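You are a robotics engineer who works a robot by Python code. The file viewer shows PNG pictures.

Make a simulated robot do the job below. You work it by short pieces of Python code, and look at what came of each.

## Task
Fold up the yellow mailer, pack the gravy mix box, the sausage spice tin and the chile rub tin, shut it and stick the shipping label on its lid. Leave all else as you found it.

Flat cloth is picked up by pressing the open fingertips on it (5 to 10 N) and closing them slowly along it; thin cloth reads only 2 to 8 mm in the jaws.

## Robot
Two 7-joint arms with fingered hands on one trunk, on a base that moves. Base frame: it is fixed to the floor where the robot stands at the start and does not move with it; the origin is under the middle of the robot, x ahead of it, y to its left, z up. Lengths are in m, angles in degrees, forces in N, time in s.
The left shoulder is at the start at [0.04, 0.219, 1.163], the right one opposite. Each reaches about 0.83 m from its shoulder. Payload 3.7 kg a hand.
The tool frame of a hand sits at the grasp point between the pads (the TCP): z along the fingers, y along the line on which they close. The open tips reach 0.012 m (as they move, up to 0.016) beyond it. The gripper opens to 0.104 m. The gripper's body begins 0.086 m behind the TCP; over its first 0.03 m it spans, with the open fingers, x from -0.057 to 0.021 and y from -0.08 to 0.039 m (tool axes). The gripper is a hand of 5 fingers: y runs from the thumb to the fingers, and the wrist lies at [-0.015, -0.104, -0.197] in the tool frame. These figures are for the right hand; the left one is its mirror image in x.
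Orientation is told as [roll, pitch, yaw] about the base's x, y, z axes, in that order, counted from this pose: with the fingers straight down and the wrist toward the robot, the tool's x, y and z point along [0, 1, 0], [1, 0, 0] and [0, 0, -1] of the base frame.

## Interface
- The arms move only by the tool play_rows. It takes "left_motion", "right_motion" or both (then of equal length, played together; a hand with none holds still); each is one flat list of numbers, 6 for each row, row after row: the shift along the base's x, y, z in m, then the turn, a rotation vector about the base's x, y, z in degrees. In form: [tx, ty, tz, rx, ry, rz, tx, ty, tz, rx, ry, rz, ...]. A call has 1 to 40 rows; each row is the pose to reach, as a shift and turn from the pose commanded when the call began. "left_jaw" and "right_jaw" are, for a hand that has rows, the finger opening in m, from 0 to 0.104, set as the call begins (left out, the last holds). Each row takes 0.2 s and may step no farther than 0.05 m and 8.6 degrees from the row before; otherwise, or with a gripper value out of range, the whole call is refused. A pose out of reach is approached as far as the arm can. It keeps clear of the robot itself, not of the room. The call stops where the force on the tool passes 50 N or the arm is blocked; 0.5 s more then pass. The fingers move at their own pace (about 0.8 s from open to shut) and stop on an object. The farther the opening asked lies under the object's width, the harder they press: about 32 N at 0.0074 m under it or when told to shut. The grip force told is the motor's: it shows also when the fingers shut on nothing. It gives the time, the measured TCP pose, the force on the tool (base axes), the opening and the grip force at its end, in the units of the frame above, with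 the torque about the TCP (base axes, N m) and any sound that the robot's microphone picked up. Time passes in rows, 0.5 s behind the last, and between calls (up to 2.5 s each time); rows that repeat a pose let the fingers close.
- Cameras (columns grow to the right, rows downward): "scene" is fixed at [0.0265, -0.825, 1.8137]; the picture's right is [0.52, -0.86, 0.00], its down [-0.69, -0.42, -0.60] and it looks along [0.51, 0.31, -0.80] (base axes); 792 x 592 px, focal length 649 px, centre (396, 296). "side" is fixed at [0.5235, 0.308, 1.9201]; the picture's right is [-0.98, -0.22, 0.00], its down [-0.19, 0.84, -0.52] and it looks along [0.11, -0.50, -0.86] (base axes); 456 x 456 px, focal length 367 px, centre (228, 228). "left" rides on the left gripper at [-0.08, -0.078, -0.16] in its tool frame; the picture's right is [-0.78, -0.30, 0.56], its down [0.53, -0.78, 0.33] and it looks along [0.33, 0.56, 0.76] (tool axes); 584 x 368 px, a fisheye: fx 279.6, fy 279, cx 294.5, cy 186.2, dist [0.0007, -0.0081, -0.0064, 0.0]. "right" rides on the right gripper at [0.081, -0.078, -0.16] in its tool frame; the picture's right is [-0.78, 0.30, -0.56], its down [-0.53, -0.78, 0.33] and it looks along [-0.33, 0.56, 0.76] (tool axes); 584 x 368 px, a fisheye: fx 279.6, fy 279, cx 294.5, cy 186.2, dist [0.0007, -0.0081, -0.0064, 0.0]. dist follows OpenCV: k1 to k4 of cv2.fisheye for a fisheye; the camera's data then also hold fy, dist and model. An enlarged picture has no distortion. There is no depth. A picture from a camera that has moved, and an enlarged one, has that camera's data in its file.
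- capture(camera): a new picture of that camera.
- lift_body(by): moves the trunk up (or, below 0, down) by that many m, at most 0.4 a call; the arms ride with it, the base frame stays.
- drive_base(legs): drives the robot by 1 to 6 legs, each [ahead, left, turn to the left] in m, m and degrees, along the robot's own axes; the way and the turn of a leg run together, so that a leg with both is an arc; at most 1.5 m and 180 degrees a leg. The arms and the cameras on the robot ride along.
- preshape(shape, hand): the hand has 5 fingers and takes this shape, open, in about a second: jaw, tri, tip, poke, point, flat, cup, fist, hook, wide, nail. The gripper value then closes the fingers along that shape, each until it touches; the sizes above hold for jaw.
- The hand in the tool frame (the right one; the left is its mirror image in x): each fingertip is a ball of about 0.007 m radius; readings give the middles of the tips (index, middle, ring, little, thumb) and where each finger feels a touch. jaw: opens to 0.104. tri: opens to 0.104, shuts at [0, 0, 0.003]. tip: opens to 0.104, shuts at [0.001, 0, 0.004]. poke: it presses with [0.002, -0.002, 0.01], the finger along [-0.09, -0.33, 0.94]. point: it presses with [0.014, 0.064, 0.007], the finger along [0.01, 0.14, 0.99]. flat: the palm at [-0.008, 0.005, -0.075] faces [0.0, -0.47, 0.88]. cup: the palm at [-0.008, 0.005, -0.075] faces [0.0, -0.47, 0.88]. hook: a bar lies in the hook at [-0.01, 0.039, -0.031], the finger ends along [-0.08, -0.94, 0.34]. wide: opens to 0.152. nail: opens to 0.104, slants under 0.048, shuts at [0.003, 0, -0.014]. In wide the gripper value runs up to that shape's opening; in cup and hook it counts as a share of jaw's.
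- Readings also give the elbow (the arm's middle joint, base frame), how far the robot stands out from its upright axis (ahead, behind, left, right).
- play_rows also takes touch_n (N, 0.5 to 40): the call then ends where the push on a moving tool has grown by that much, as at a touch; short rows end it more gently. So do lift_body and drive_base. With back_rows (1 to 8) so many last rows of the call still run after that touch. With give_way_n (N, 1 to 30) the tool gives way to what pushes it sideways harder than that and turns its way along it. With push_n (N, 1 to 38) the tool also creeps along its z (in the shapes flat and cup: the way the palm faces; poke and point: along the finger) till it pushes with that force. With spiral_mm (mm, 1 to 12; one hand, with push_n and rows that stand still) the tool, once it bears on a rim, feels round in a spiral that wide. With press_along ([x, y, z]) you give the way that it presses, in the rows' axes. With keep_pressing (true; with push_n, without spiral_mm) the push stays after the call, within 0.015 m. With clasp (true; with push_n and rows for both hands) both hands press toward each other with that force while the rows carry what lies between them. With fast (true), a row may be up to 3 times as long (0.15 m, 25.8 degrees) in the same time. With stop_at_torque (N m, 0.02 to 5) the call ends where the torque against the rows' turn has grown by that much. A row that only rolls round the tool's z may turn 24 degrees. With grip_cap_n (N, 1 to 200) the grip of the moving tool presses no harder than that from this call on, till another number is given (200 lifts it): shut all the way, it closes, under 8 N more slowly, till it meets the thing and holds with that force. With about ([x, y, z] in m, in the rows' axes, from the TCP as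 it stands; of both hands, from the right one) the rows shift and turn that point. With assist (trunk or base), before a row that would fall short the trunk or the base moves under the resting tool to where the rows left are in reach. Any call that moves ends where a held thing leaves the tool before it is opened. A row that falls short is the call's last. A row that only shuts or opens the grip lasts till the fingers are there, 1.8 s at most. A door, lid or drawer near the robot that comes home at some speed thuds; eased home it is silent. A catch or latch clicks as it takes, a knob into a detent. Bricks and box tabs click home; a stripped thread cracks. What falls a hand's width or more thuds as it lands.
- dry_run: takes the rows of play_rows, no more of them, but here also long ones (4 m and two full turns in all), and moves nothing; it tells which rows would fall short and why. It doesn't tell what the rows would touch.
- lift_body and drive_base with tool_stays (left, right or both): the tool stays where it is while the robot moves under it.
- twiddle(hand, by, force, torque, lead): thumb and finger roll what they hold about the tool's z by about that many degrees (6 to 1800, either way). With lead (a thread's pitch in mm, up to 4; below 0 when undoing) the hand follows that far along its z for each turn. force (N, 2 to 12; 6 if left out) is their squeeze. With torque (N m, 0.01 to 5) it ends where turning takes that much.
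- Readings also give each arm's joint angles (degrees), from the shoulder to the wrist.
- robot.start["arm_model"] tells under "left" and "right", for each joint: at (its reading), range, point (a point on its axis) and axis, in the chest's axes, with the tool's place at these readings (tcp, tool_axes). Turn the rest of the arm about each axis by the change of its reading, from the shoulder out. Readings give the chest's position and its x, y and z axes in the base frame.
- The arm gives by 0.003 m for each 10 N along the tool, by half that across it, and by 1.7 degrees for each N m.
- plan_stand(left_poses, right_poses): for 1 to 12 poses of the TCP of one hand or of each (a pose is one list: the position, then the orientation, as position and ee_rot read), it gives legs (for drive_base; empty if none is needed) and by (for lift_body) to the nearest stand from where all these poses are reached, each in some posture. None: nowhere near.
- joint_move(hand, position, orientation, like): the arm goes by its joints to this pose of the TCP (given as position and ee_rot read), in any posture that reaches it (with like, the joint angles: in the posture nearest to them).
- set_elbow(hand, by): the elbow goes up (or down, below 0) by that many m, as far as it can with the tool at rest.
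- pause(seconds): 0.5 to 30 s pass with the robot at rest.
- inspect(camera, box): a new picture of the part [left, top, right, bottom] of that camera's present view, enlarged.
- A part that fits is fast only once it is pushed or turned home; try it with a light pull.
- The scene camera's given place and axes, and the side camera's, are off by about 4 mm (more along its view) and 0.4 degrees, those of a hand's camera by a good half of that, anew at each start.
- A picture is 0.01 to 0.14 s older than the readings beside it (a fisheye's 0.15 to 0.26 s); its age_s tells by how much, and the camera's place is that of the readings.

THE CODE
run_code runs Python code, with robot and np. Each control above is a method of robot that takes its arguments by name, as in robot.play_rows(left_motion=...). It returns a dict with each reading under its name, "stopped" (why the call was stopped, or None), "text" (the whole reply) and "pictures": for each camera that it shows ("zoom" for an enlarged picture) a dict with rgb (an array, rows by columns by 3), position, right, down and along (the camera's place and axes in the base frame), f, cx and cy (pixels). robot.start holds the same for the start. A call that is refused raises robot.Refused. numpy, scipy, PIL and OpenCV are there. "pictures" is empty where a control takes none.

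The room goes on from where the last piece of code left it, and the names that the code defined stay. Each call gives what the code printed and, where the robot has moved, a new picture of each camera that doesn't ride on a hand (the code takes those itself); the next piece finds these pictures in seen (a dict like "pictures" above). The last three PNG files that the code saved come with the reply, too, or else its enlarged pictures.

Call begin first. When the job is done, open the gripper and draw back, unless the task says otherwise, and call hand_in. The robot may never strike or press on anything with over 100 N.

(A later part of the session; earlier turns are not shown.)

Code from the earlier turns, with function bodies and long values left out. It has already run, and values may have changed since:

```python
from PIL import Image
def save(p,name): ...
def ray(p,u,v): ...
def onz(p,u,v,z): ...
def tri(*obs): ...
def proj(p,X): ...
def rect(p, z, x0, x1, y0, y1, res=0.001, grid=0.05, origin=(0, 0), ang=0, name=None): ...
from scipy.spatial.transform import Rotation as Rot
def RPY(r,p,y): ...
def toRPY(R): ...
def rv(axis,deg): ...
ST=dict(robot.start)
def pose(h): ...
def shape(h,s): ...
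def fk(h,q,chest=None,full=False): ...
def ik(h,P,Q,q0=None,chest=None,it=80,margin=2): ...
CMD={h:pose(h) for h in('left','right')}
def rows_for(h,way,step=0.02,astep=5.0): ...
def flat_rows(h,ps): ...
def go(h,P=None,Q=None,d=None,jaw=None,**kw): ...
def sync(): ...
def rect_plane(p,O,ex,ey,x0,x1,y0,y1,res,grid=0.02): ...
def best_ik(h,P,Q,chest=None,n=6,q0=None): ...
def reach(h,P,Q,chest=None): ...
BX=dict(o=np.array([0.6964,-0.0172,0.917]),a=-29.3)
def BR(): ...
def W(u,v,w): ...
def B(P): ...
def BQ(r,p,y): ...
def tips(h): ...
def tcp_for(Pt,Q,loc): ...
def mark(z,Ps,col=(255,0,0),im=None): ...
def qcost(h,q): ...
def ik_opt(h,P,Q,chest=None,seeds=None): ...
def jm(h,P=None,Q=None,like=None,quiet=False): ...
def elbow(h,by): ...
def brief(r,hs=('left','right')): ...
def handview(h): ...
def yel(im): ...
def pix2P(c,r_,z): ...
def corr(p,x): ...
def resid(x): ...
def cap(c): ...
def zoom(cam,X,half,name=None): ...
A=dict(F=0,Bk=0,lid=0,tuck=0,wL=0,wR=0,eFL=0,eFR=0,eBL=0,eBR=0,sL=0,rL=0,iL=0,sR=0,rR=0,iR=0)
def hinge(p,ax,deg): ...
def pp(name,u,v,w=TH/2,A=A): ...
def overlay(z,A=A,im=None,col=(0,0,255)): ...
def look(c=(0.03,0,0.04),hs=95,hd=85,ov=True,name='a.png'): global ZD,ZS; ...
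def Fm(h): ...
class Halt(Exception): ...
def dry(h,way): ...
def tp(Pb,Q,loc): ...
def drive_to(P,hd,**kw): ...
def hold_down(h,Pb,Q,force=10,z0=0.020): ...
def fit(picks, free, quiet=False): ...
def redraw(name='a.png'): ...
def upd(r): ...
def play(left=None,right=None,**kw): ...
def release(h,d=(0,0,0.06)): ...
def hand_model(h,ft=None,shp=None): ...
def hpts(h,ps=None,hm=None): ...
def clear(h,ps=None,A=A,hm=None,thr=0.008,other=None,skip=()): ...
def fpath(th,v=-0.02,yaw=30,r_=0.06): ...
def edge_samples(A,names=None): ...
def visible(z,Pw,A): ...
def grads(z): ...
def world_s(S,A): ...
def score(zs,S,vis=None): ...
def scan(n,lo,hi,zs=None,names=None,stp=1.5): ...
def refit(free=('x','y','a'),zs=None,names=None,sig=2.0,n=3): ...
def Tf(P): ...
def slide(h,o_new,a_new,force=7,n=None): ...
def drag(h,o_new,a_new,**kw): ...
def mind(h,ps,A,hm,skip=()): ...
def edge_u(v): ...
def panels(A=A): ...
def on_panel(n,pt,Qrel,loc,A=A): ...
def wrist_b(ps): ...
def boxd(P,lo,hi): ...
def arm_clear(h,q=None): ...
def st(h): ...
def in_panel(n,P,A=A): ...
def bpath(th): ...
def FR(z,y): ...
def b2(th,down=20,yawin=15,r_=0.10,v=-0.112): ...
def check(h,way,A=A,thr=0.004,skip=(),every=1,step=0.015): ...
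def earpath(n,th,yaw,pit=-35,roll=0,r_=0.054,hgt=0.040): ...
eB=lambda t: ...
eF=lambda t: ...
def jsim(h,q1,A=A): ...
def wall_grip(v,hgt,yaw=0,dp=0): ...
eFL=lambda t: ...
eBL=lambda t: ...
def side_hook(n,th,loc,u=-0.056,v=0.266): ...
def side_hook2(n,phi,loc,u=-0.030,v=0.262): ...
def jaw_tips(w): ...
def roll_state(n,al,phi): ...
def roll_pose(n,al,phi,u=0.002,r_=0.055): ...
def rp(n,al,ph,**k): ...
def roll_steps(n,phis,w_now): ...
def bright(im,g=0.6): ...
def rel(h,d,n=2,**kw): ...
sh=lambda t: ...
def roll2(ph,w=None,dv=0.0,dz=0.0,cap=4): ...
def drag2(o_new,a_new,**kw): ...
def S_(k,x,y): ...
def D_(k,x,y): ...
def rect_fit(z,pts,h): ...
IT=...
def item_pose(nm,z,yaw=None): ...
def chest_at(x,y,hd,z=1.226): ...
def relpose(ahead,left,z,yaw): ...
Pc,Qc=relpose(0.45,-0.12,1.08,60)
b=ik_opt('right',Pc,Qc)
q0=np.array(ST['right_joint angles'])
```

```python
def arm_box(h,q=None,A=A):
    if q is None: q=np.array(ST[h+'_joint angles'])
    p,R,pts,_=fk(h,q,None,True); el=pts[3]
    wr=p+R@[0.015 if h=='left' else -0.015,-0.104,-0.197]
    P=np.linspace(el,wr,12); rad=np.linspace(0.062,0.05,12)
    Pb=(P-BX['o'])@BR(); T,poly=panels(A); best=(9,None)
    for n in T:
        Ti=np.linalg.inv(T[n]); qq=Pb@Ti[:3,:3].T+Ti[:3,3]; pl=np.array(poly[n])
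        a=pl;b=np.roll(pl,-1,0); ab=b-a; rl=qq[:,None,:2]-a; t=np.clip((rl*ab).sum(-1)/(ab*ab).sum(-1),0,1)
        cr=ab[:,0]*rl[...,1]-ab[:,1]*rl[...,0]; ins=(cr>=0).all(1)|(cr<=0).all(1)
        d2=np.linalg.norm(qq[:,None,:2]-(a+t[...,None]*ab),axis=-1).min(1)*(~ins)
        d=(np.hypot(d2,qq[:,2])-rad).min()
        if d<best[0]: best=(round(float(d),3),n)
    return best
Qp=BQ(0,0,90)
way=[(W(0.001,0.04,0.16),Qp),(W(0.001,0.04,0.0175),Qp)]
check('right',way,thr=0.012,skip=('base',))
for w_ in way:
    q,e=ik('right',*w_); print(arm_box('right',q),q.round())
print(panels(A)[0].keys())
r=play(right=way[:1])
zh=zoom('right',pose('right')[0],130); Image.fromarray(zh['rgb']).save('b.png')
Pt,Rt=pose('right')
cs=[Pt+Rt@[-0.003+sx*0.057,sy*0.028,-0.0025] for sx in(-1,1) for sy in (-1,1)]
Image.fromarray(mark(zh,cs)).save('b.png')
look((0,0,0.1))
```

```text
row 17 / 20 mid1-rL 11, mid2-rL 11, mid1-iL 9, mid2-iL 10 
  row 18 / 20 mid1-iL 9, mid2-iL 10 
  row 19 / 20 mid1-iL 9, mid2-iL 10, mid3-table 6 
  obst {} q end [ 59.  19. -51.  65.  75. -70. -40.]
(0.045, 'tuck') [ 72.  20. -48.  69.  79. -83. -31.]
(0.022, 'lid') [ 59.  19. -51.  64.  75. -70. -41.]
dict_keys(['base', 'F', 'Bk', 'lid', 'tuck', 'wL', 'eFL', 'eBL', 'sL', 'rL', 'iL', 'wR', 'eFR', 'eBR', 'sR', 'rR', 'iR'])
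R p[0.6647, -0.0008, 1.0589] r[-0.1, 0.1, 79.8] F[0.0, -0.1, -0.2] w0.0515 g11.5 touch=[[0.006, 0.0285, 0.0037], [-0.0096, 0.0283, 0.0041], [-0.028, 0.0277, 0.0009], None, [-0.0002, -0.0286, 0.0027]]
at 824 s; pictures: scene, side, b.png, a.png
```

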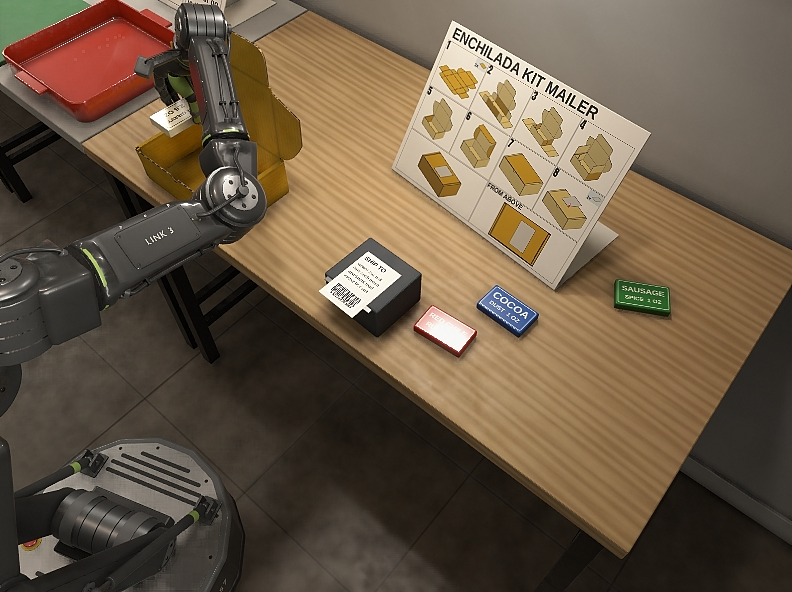

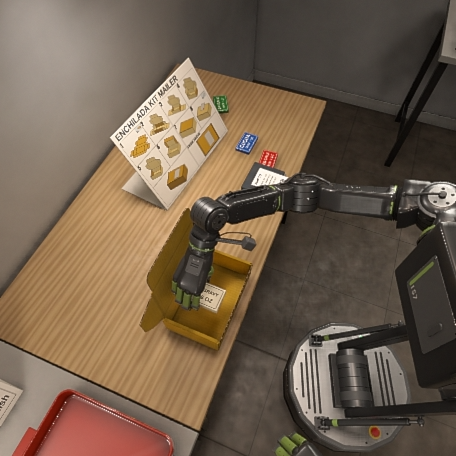

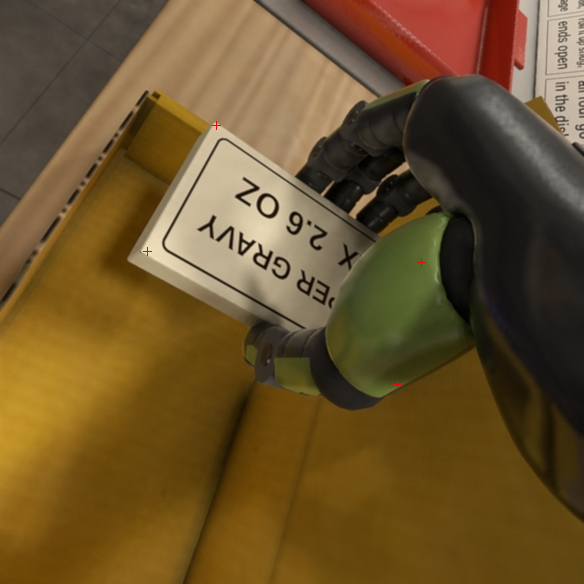

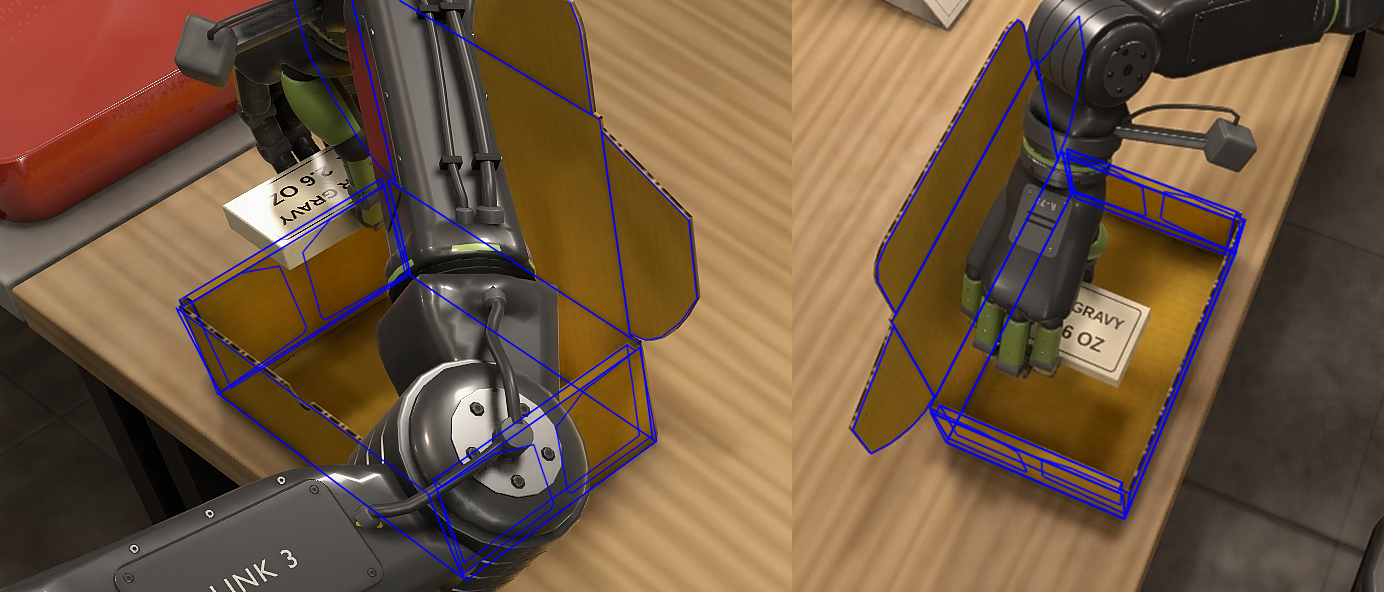

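```python
r=play(right=[(W(0.003,0.037,0.12),Qp),(W(0.003,0.037,0.035),Qp)],step=0.012,touch_n=5)
r=play(right=[(W(0.003,0.037,0.014),Qp)],step=0.003,touch_n=2.5,ok=True)
print(B(pose('right')[0]))
look((0,0,0.04))
```

```text
R p[0.6666, -0.0053, 0.9332] r[-0.1, 0.1, 79.8] F[1.3, -0.3, 0.2] w0.0515 g12.2 touch=[[0.0066, 0.0286, 0.0042], [-0.0098, 0.0276, 0.0038], [-0.0279, 0.0287, 0.0005], None, [-0.0001, -0.0294, 0.0032]] 
R p[0.6663, -0.006, 0.9153] r[-0.1, 0.0, 79.8] F[-0.2, 0.3, 1.1] w0.0515 g12.3 touch=[[0.006, 0.0291, 0.0044], [-0.0101, 0.0281, 0.0039], [-0.0288, 0.0275, 0.0013], None, [0.0, -0.0291, 0.0029]]  | stopped in row 7 (right hand): the force on the tool changed by as much as was asked
[0.0037 0.0368 0.0153]
at 832 s; pictures: scene, side, a.png
```

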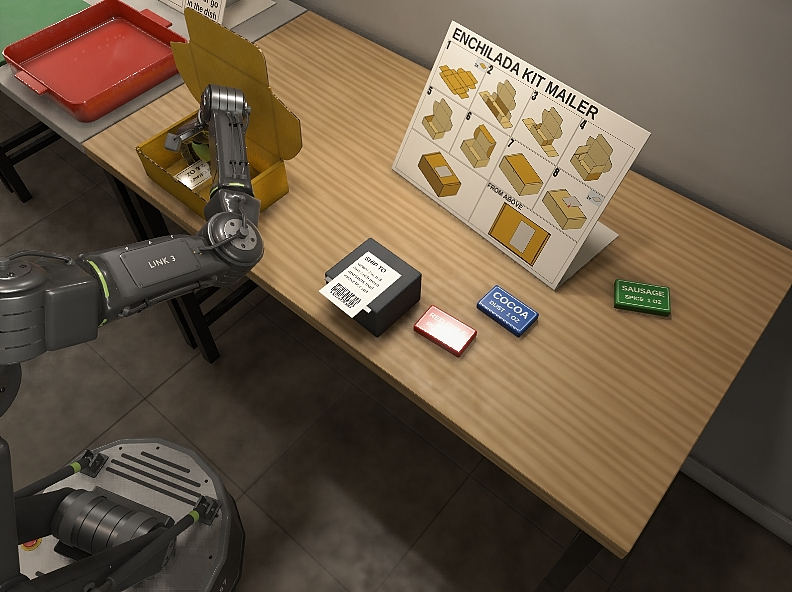

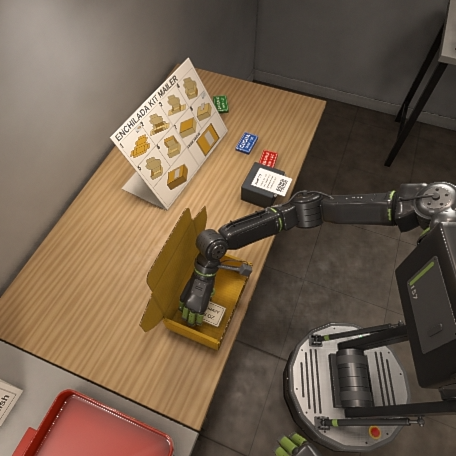

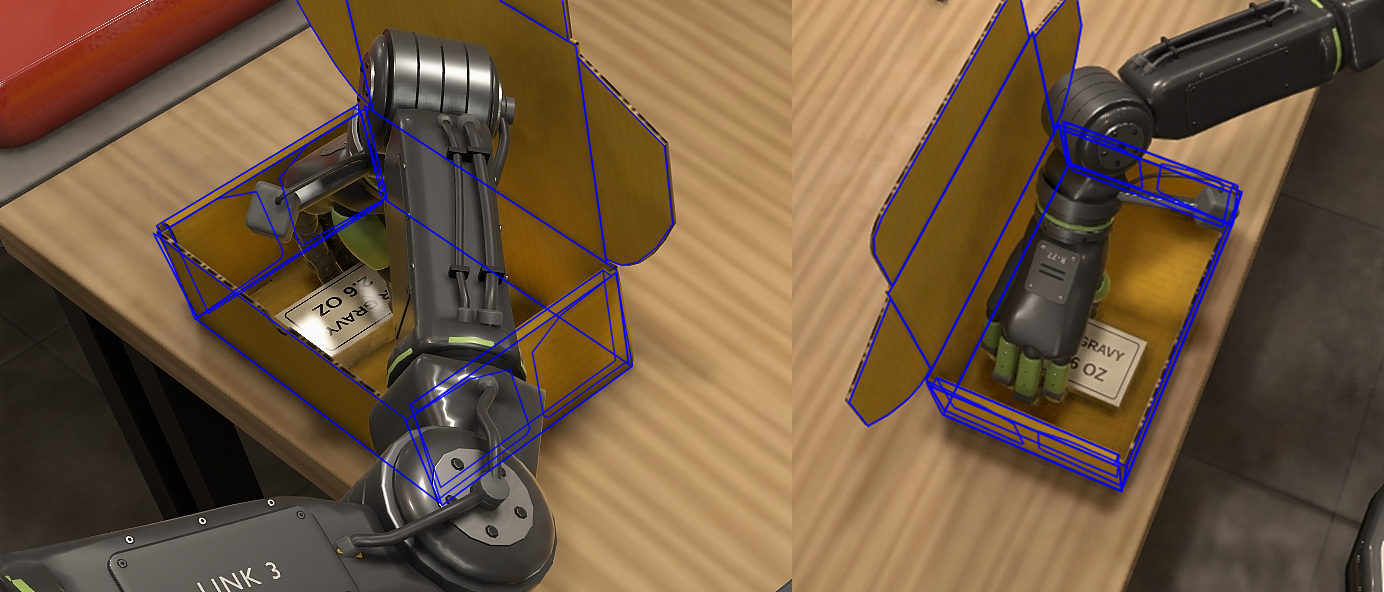

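```python
r=play(right=[CMD['right']],hold=3,right_jaw=0.067)
r=play(right=[(W(0.003,0.037,0.16),Qp)],step=0.015,touch_n=6)
r=play(right=[relpose(0.42,-0.15,1.08,40)])
print(ST['right_joint angles'])
look((0,0,0.04))
for (x,y,hd) in [(0.099,-0.494,10),(0.13,-0.55,10),(0.15,-0.6,0),(0.14,-0.6,10),(0.15,-0.65,10),(0.15,-0.65,0)]:
    ch=chest_at(x,y,hd); o=[]
    for z_ in (0.9135,1.05):
        b=ik_opt('right',*item_pose('saus',z_),ch); o.append(None if b is None else (round(b[0],1),b[1].round()))
    print((x,y,hd),Tf([x,y,0.9])[:2].round(2),o)
```

```text
R p[0.6658, -0.0062, 0.9149] r[-0.1, 0.1, 79.7] F[0.1, 0.5, -0.6] w0.0662 g0.0 
R p[0.6656, -0.0045, 1.0585] r[0.2, -0.3, 79.7] F[-0.3, 0.1, 0.4] w0.0662 g0.0 
R p[0.5145, -0.1219, 1.0809] r[0.0, -0.1, 50.1] F[0.5, 0.9, -0.2] w0.0662 g0.1 
[55.9, 48.5, -37.3, 126.9, 70.3, -89.1, 22.4]
(0.099, -0.494, 10) [-0.37 -0.85] [(np.float64(0.2), array([ 56.,  27.,  12.,  38.,  27., -69., -40.])), (np.float64(0.1), array([ 67.,  29.,   9.,  45.,  25., -85., -34.]))]
(0.13, -0.55, 10) [-0.33 -0.9 ] [(np.float64(0.1), array([ 44.,  24.,   8.,  62.,  29., -76., -27.])), (np.float64(0.2), array([ 57.,  37., -12.,  67.,  45., -86., -13.]))]
(0.15, -0.6, 0) [-0.3  -0.95] [(np.float64(0.1), array([ 48.,   9.,   2.,  60.,  20., -75., -25.])), (np.float64(0.1), array([ 62.,  20., -18.,  65.,  37., -86., -10.]))]
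(0.14, -0.6, 10) [-0.31 -0.95] [(np.float64(0.1), array([ 41.,  19.,   7.,  70.,  25., -78., -21.])), (np.float64(0.2), array([ 57.,  37., -19.,  74.,  46., -86.,  -3.]))]
(0.15, -0.65, 10) [-0.29 -0.99] [(np.float64(0.0), array([ 39.,  14.,   5.,  75.,  20., -80., -16.])), (np.float64(0.2), array([ 57.,  36., -24.,  80.,  45., -86.,   5.]))]
(0.15, -0.65, 0) [-0.29 -0.99] [(np.float64(0.1), array([ 48.,   7.,  -6.,  62.,  20., -74., -17.])), (np.float64(0.1), array([ 63.,  17., -22.,  67.,  35., -86.,  -4.]))]
at 842 s; pictures: scene, side, a.png
```

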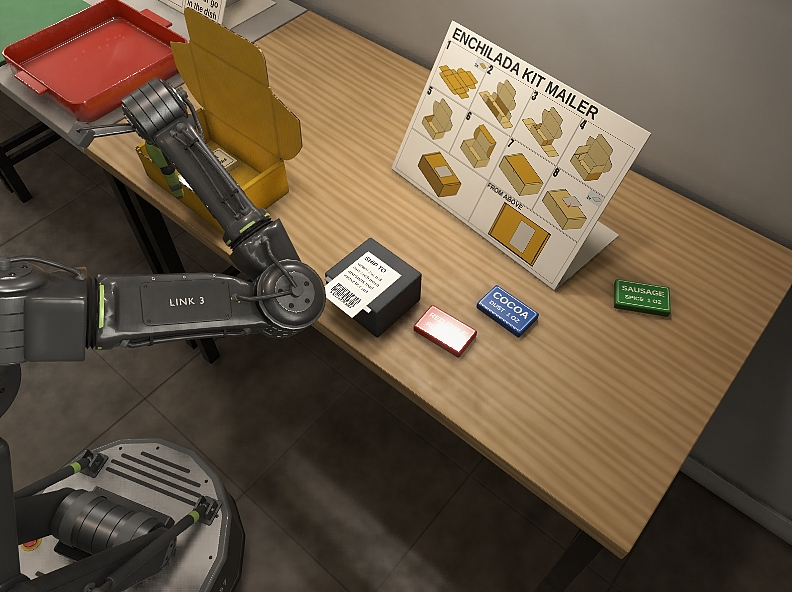

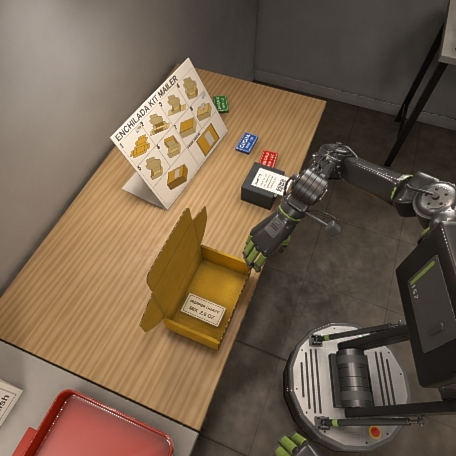

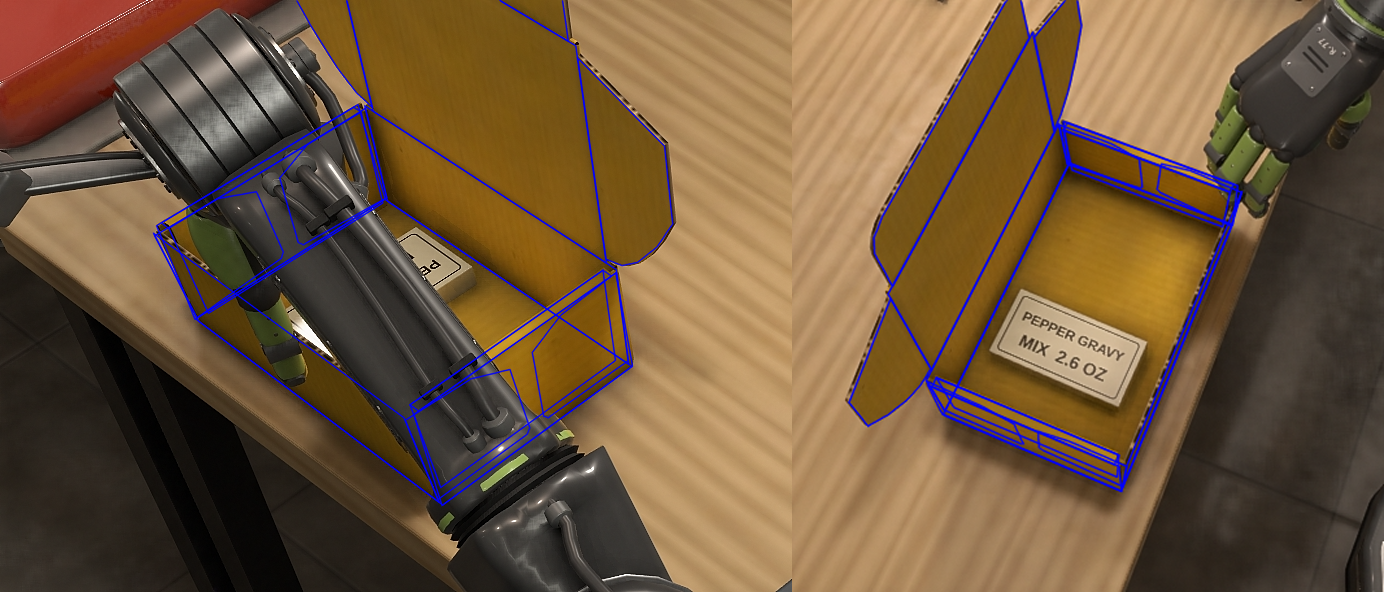

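```python
drive_to((0.10,-0.60),10)
Ps,Qs=item_pose('saus',1.0)
way=[(np.array([0.66,-0.87,1.04]),Qs),(Ps,Qs),item_pose('saus',0.95)]
check('right',way)
r=play(right=way,right_jaw=0.08)
print(ST['right_joint angles'])
def item_corners(nm):
    c,w,l,yw,_=IT[nm]; Q=RPY(0,0,yw); return [c+Q@[sx*l/2,sy*w/2,0] for sx in(-1,1) for sy in(-1,1)]
zh=zoom('right',IT['saus'][0],100); Image.fromarray(mark(zh,item_corners('saus'))).save('a.png')
```

```text
base [0.1033, -0.5919, 10.3] boxframe [-0.4478 -0.6388] None [0.1075, -0.5963, 1.2281]
  obst {} q end [ 57.  41. -38.  60.  57. -63.  -4.]
R p[0.8115, -0.8479, 0.9493] r[0.1, -0.2, 19.1] F[-0.4, 0.8, -0.9] w0.0788 g0.0 
[55.7, 40.8, -36.6, 62.0, 55.7, -63.9, -3.5]
at 851 s; pictures: scene, side, a.png
```

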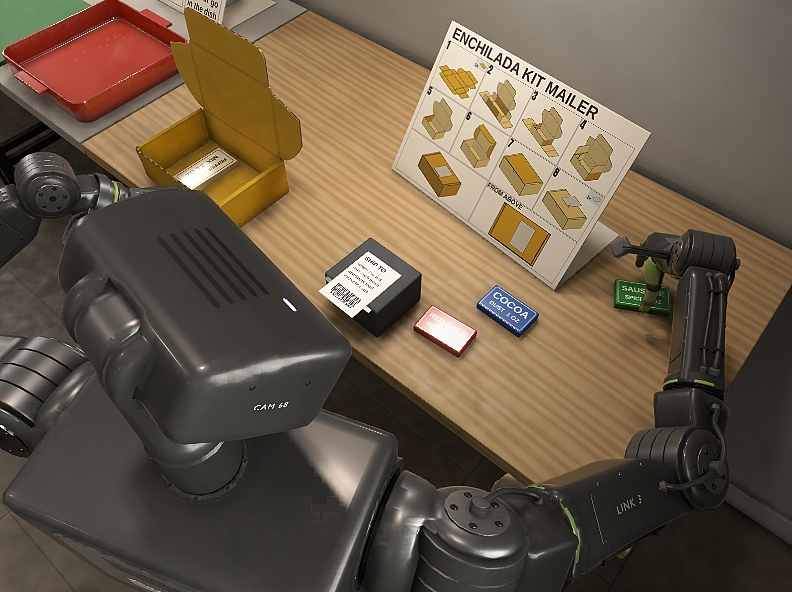

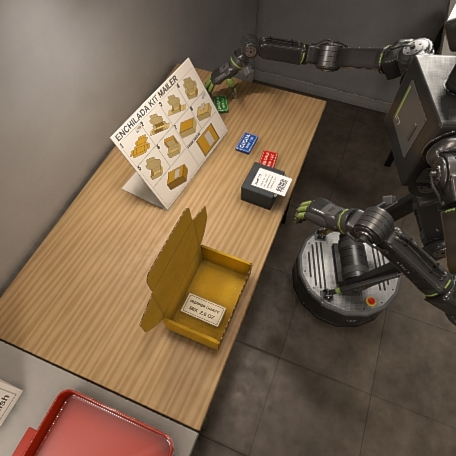

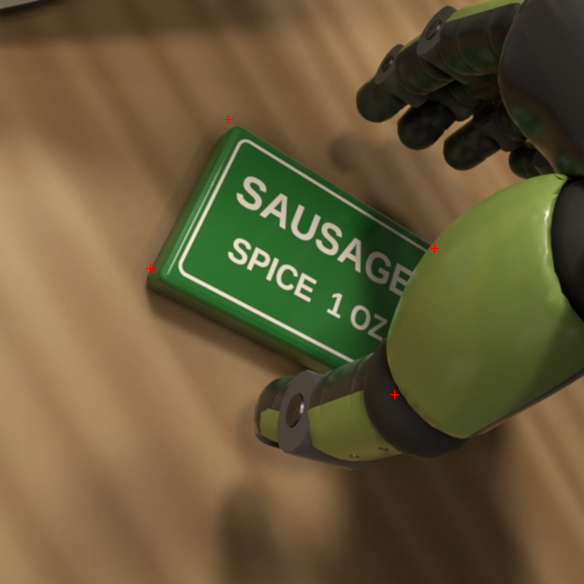

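```python
r=play(right=[item_pose('saus',0.9135)],step=0.008,touch_n=4)
r=play(right=[CMD['right']],hold=5,right_jaw=0.03,grip_cap_n=12)
r=go('right',d=[0,0,0.04],step=0.01)
def held_corners(h,nm):
    Pt,Rt=pose(h); _,w,l,_,_=IT[nm]; return [Pt+Rt@[-0.003+sx*l/2,sy*w/2,-0.0028] for sx in(-1,1) for sy in (-1,1)]
zh=zoom('right',pose('right')[0],110); Image.fromarray(mark(zh,held_corners('right','saus'))).save('a.png')
```

```text
R p[0.8118, -0.8489, 0.9127] r[0.1, -0.2, 19.1] F[-0.2, 0.2, 0.3] w0.0788 g0.1 
R p[0.8118, -0.8489, 0.9128] r[0.1, -0.2, 19.1] F[-0.2, 0.4, 0.7] w0.0491 g11.6 touch=[[0.0058, 0.0279, 0.0041], [-0.0108, 0.0274, 0.0046], [-0.0279, 0.0273, 0.0003], None, [0.0007, -0.0289, 0.0027]] 
R p[0.8121, -0.8483, 0.954] r[0.1, -0.3, 19.1] F[-0.4, 0.1, -0.8] w0.0491 g12.3 touch=[[0.0059, 0.027, 0.0043], [-0.0112, 0.0269, 0.0044], [-0.0276, 0.0272, 0.0003], None, [-0.0002, -0.0297, 0.0026]]
at 856 s; pictures: scene, side, a.png
```

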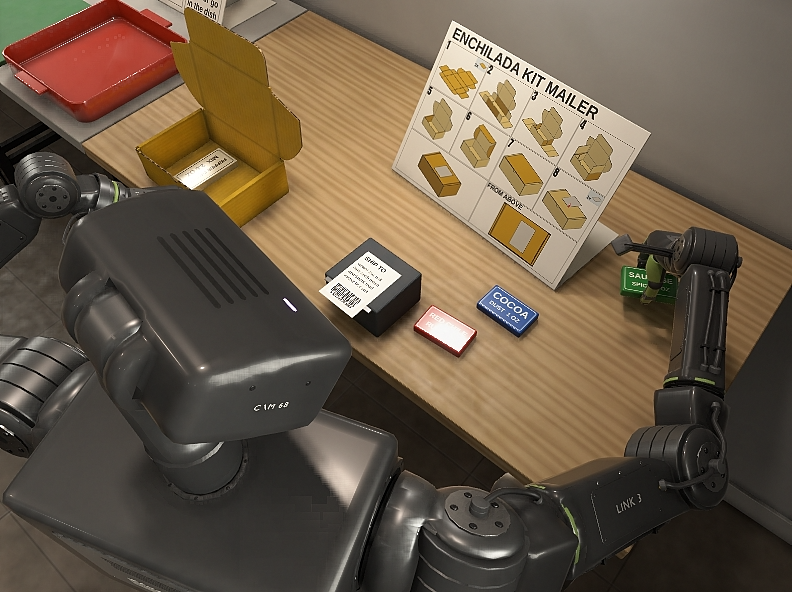

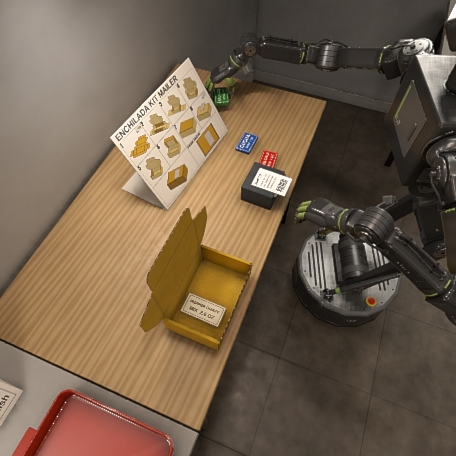

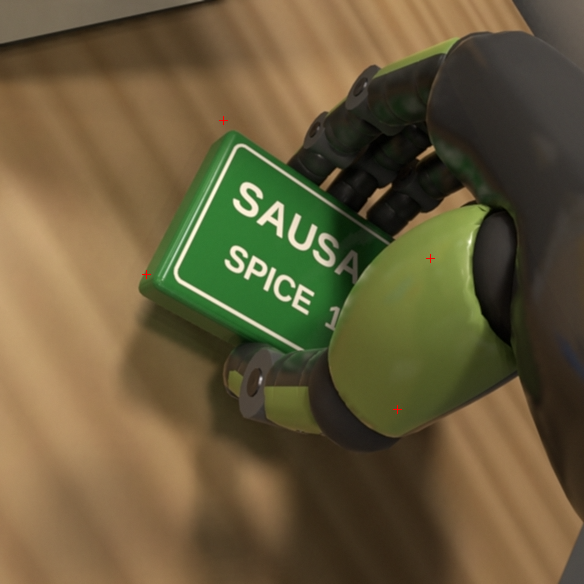

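```python
way=[item_pose('saus',0.99),(np.array([0.66,-0.87,1.05]),Qs),relpose(0.44,-0.15,1.08,40)]
check('right',way)
r=play(right=way)
print(ST['right_joint angles'])
drive_to((0.08,-0.05),10)
way=[(W(0.003,-0.046,0.16),Qp),(W(0.003,-0.046,0.0175),Qp)]
check('right',way,thr=0.012,skip=('base',))
r=play(right=way[:1])
print(ST['right_joint angles'])
zh=zoom('right',pose('right')[0],130);Image.fromarray(mark(zh,held_corners('right','saus'))).save('b.png')
look((0,0,0.06))
```

```text
obst {} q end [ 56.  45. -37. 122.  68. -90.  19.]
R p[0.5631, -0.6591, 1.0795] r[-0.1, 0.3, 50.2] F[-0.9, 0.6, -0.6] w0.0493 g11.9 touch=[[0.0065, 0.0268, 0.0037], [-0.01, 0.0265, 0.004], [-0.0279, 0.0272, -0.0005], None, [-0.0005, -0.0287, 0.0031]] 
[56.6, 44.9, -37.7, 122.2, 68.2, -90.3, 20.1]
base [0.0785, -0.0489, 10.6] boxframe [-0.5674 -0.1086] None [0.0795, -0.0467, 1.231]
  row 14 / 18 th2-rR 12, th2-iR 10, th3-iR 12 
  row 15 / 18 th2-iR 10, th3-iR 12 
  row 16 / 18 th2-iR 10, th3-iR 12 
  row 17 / 18 th1-rR 11, th1-iR 10, th2-iR 10, th3-iR 12, mid3-table 6 
  obst {} q end [ 52.  31. -44.  75.  77. -73. -43.]
R p[0.6513, -0.0873, 1.0593] r[0.0, -0.2, 79.8] F[0.9, 0.4, -0.3] w0.0491 g12.1 touch=[[0.0061, 0.0271, 0.0044], [-0.0113, 0.0275, 0.0041], [-0.0271, 0.0265, -0.0002], None, [-0.0002, -0.0289, 0.0033]] 
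[65.4, 31.2, -41.3, 80.3, 81.2, -87.2, -32.2]
at 867 s; pictures: scene, side, b.png, a.png
```

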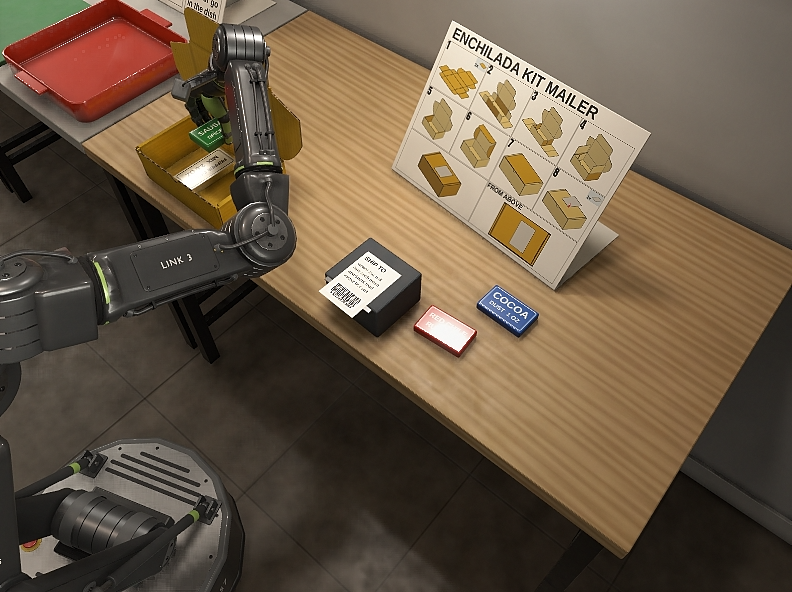

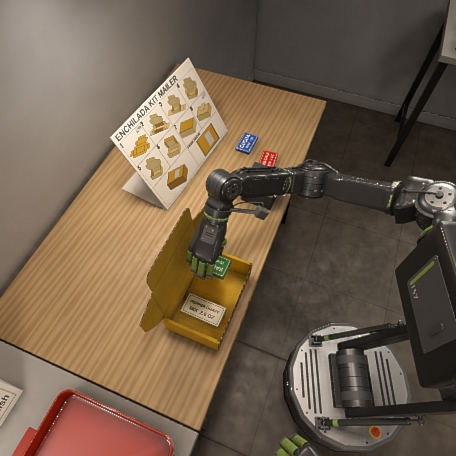

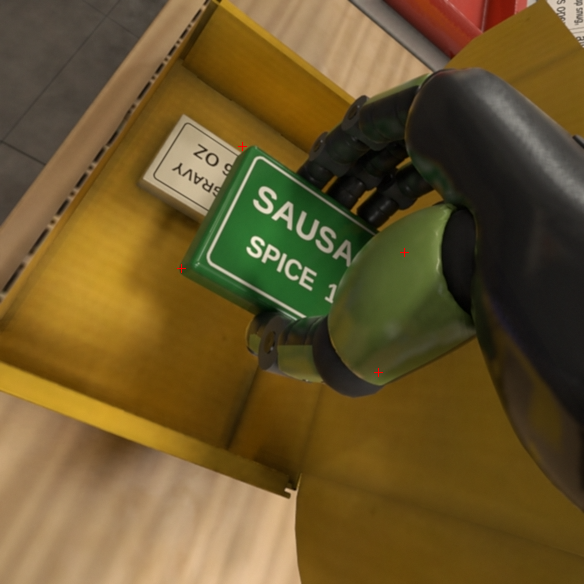

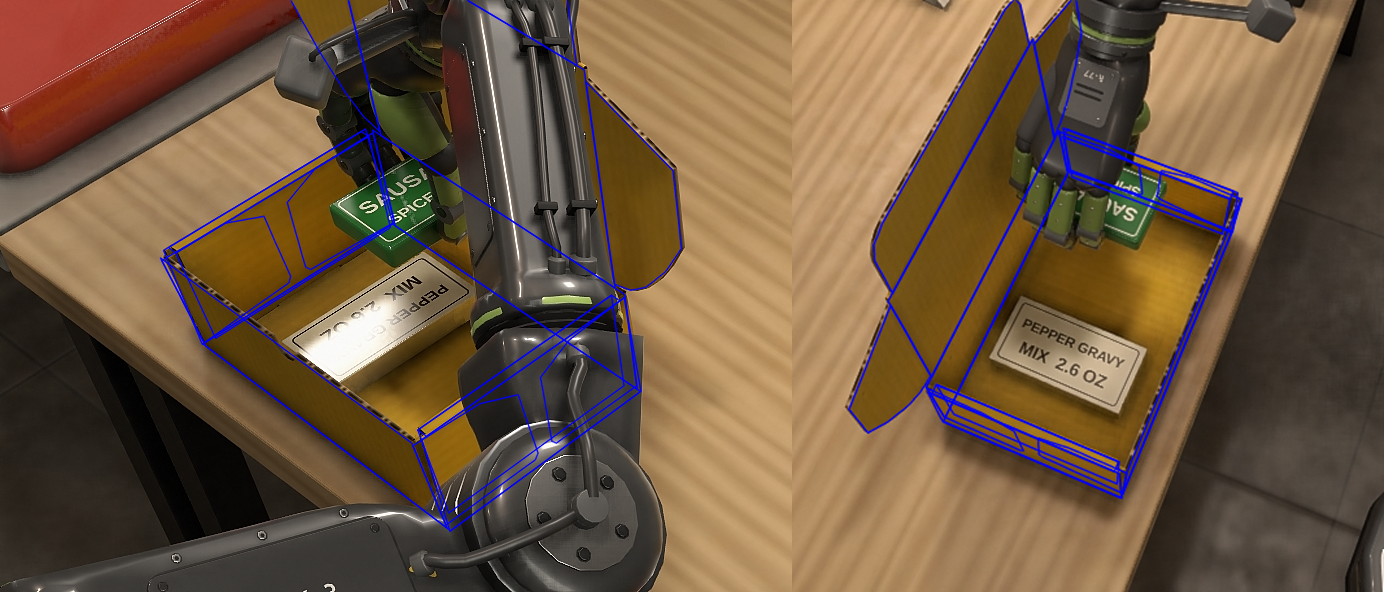

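```python
r=play(right=[(W(0.003,-0.047,0.12),Qp),(W(0.003,-0.047,0.03),Qp)],step=0.012,touch_n=5)
r=play(right=[(W(0.003,-0.047,0.0135),Qp)],step=0.003,touch_n=2.5,ok=True)
print(B(pose('right')[0]))
if B(pose('right')[0])[2]<0.019:
    r=play(right=[CMD['right']],hold=3,right_jaw=0.062)
    r=play(right=[(W(0.003,-0.047,0.16),Qp)],step=0.015,touch_n=6)
    r=play(right=[relpose(0.42,-0.15,1.08,40)])
look((0,0,0.04))
for (x,y,hd) in [(0.059,-0.254,-10),(0.03,-0.35,10),(0.0,-0.4,10),(0.03,-0.45,10),(0.0,-0.35,0),(0.03,-0.3,0)]:
    ch=chest_at(x,y,hd); o=[]
    for z_ in (0.9135,1.05):
        b=ik_opt('right',*item_pose('chile',z_),ch); o.append(None if b is None else (round(b[0],1),b[1].round()))
    print((x,y,hd),Tf([x,y,0.9])[:2].round(2),o)
```

```text
R p[0.6513, -0.0868, 0.9308] r[0.0, -0.2, 79.8] F[-0.1, -0.2, -0.3] w0.0491 g12.6 touch=[[0.0058, 0.0272, 0.0036], [-0.0109, 0.0274, 0.0035], [-0.0274, 0.0261, 0.0002], None, [0.0, -0.0289, 0.003]] 
R p[0.6509, -0.0863, 0.9153] r[0.0, -0.1, 79.8] F[-0.2, -0.6, 0.8] w0.0493 g12.2 touch=[[0.0067, 0.0273, 0.0036], [-0.0112, 0.0272, 0.0039], [-0.0279, 0.027, -0.0004], None, [-0.0004, -0.0291, 0.0033]]  | stopped in row 6 (right hand): the force on the tool changed by as much as was asked
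[ 0.0027 -0.045   0.0153]
R p[0.6509, -0.0864, 0.9156] r[0.0, -0.2, 79.8] F[-0.1, 0.1, -0.5] w0.0633 g0.1 
R p[0.6503, -0.0887, 1.06] r[0.0, -0.2, 79.8] F[-0.4, 0.7, 0.1] w0.0633 g0.0 
R p[0.5172, -0.1198, 1.083] r[-0.2, 0.4, 50.5] F[-0.6, 0.1, -0.5] w0.0633 g0.1 
(0.059, -0.254, -10) [-0.45 -0.62] [(np.float64(0.0), array([ 30.,  13.,  -4.,  93.,  15., -86.,   0.])), (np.float64(0.4), array([ 60.,  43., -42.,  97.,  50., -86.,  31.]))]
(0.03, -0.35, 10) [-0.46 -0.72] [(np.float64(0.1), array([ 19.,  37., -10., 109.,  23., -86.,  32.])), (np.float64(1.0), array([ 50.,  60., -36., 113.,  49., -91.,  50.]))]
(0.0, -0.4, 10) [-0.48 -0.77] [(np.float64(0.2), array([ 28.,  32., -19., 102.,  19., -87.,  35.])), (np.float64(0.7), array([ 69.,  55., -59., 106.,  50., -87.,  58.]))]
(0.03, -0.45, 10) [-0.45 -0.82] [(np.float64(0.4), array([ 37.,  41., -42., 108.,  24., -87.,  57.])), (np.float64(1.0), array([ 81.,  53., -75., 112.,  53., -87.,  71.]))]
(0.0, -0.35, 0) [-0.49 -0.72] [(np.float64(0.0), array([ 31.,   9.,  -4.,  92.,   6., -86.,   9.])), (np.float64(0.5), array([ 66.,  43., -51.,  96.,  47., -86.,  44.]))]
(0.03, -0.3, 0) [-0.47 -0.67] [(np.float64(0.0), array([ 26.,  22.,  -6.,  98.,  18., -86.,  13.])), (np.float64(0.4), array([ 59.,  51., -43., 102.,  50., -86.,  40.]))]
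at 885 s; pictures: scene, side, a.png
```

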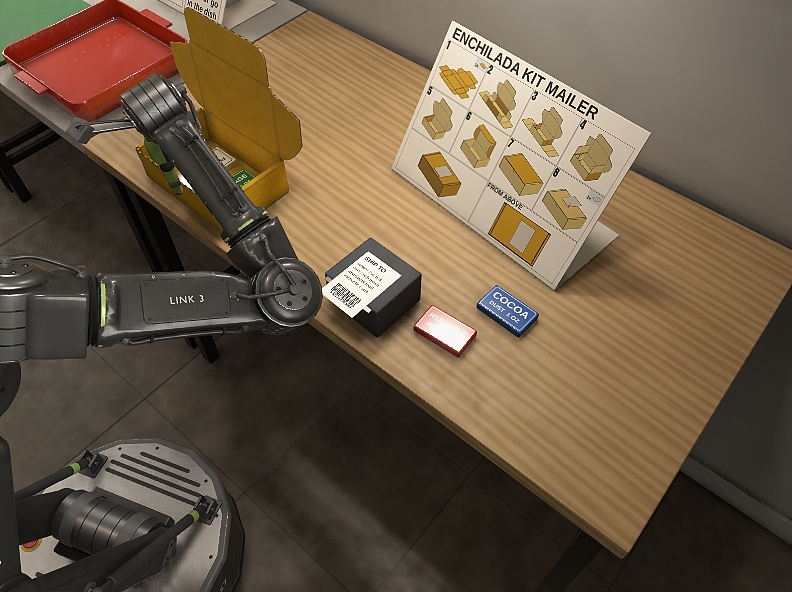

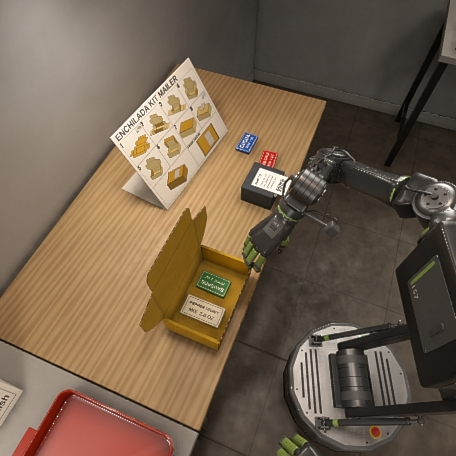

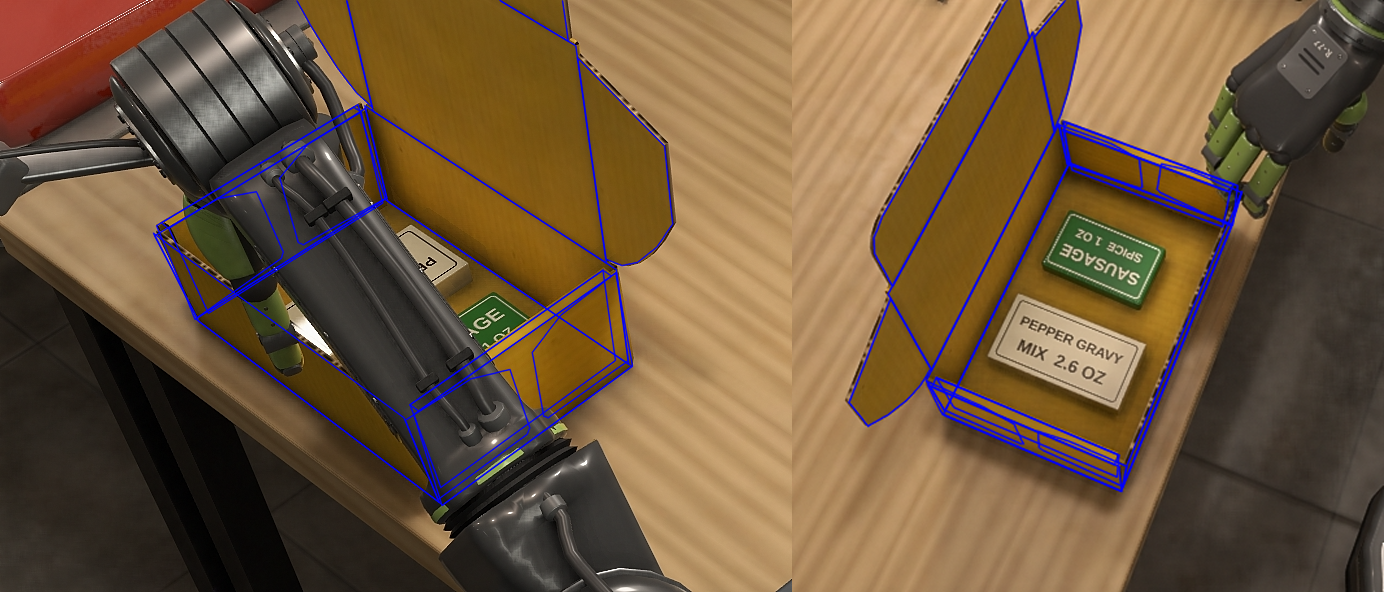

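```python
drive_to((0.03,-0.30),0)
way=[item_pose('chile',1.06),item_pose('chile',0.95)]
check('right',way+[item_pose('chile',0.9135)])
r=play(right=way,right_jaw=0.07)
print(ST['right_joint angles'])
zh=zoom('right',IT['chile'][0],110); Image.fromarray(mark(zh,item_corners('chile'))).save('a.png')
```

```text
base [0.0269, -0.2985, -0.4] boxframe [-0.5744 -0.3634] None [0.0307, -0.2974, 1.2296]
  row 24 / 25 mid3-table 2 
  obst {'hand-printer': 42} q end [ 39.  48. -40.  98.  36. -71.  39.]
R p[0.5803, -0.589, 0.9505] r[-0.2, 0.1, -4.6] F[0.1, -0.7, 0.1] w0.0709 g0.1 
[42.5, 47.6, -38.3, 100.4, 38.8, -77.2, 38.5]
at 891 s; pictures: scene, side, a.png
```

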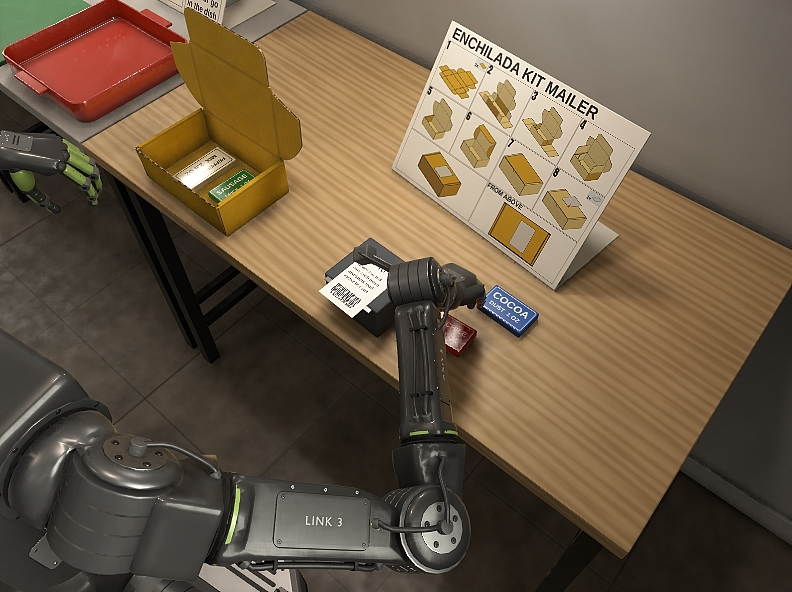

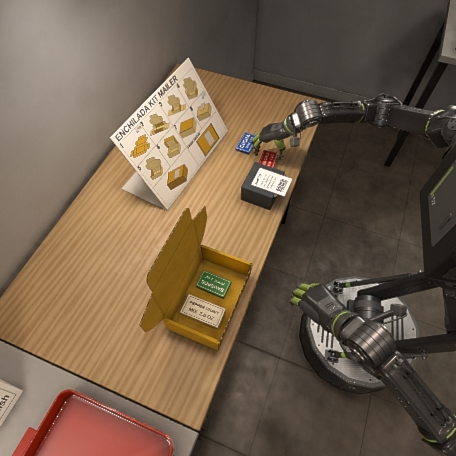

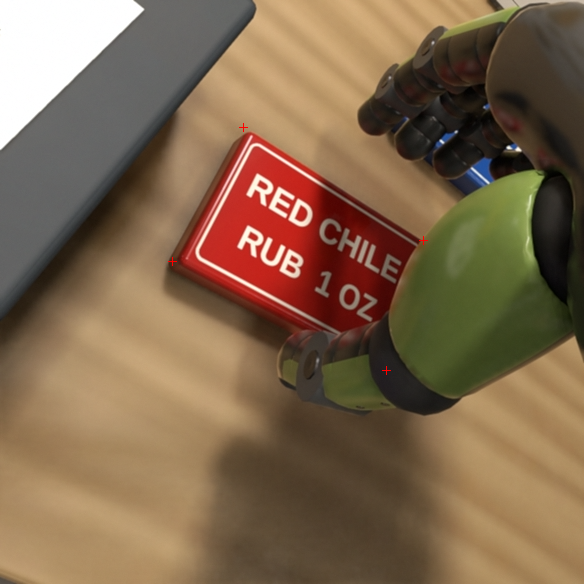

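```python
r=play(right=[item_pose('chile',0.9135)],step=0.008,touch_n=3)
r=play(right=[CMD['right']],hold=5,right_jaw=0.03,grip_cap_n=12)
r=go('right',d=[0,0,0.04],step=0.01)
zh=zoom('right',pose('right')[0],110); Image.fromarray(mark(zh,held_corners('right','chile'))).save('a.png')
```

```text
R p[0.5783, -0.5929, 0.9127] r[0.0, -0.3, -4.7] F[0.0, 0.0, 0.4] w0.0709 g0.1 
R p[0.5782, -0.593, 0.9127] r[0.0, -0.3, -4.7] F[0.4, 0.1, 0.4] w0.0492 g11.8 touch=[[0.006, 0.0273, 0.0046], [-0.011, 0.0273, 0.0037], [-0.0277, 0.0263, -0.0003], None, [0.0003, -0.0287, 0.0026]] 
R p[0.5803, -0.5923, 0.9535] r[-0.1, -0.2, -4.7] F[-0.2, 0.9, 0.0] w0.0492 g12.3 touch=[[0.0058, 0.0266, 0.0036], [-0.0109, 0.0259, 0.005], [-0.0268, 0.0269, 0.0], None, [-0.0001, -0.0289, 0.0036]]
at 896 s; pictures: scene, side, a.png
```

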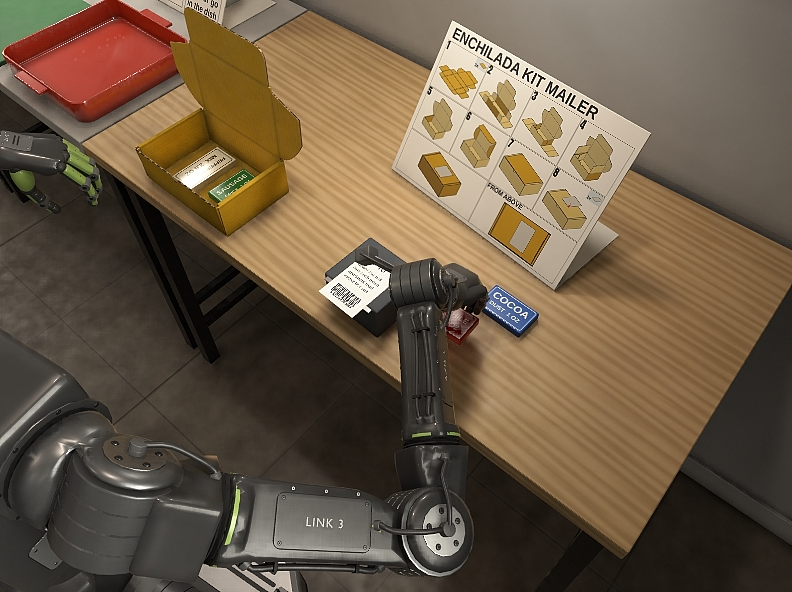

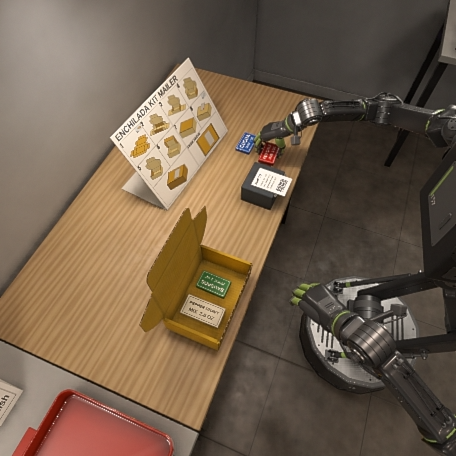

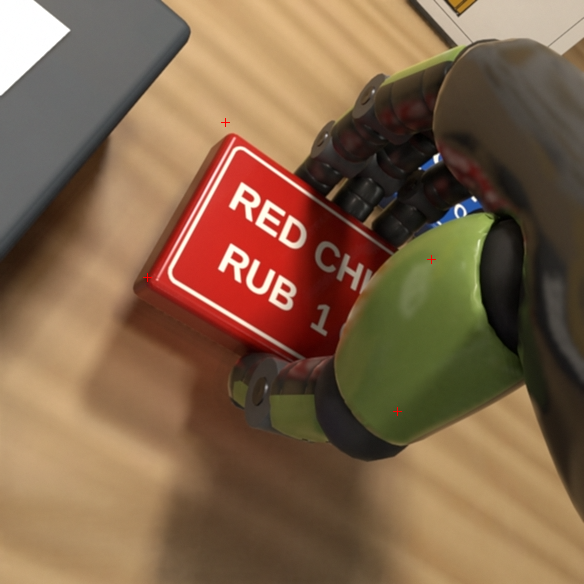

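```python
way=[item_pose('chile',1.07),relpose(0.45,-0.17,1.08,40)]
check('right',way)
r=play(right=way)
print(ST['right_joint angles'])
drive_to((0.08,-0.05),10)
way=[(W(0.003,0.037,0.16),Qp),(W(0.003,0.037,0.033),Qp)]
check('right',way,thr=0.012,skip=('base',))
r=play(right=way[:1])
print(ST['right_joint angles'])
look((0,0,0.06))
```

```text
obst {'hand-printer': 47} q end [ 54.  48. -34. 120.  71. -88.  14.]
R p[0.4751, -0.472, 1.0788] r[-0.2, 0.1, 39.6] F[-0.6, -0.8, -1.2] w0.0491 g12.0 touch=[[0.0067, 0.0271, 0.0043], [-0.0115, 0.0271, 0.0041], [-0.0284, 0.026, 0.0002], None, [-0.0011, -0.0296, 0.0033]] 
[53.4, 47.8, -33.1, 120.5, 70.2, -89.4, 14.7]
base [0.0796, -0.0483, 10.4] boxframe [-0.5664 -0.1078] None [0.0812, -0.051, 1.2301]
  obst {} q end [ 58.  18. -47.  66.  72. -73. -39.]
R p[0.6651, -0.0064, 1.0616] r[0.1, 0.2, 80.0] F[0.5, 0.5, -0.7] w0.0491 g11.9 touch=[[0.0056, 0.0276, 0.0037], [-0.0112, 0.027, 0.0033], [-0.0277, 0.026, 0.0005], None, [0.0, -0.0284, 0.0038]] 
[70.0, 18.2, -44.3, 69.8, 75.2, -85.3, -30.5]
at 904 s; pictures: scene, side, a.png
```

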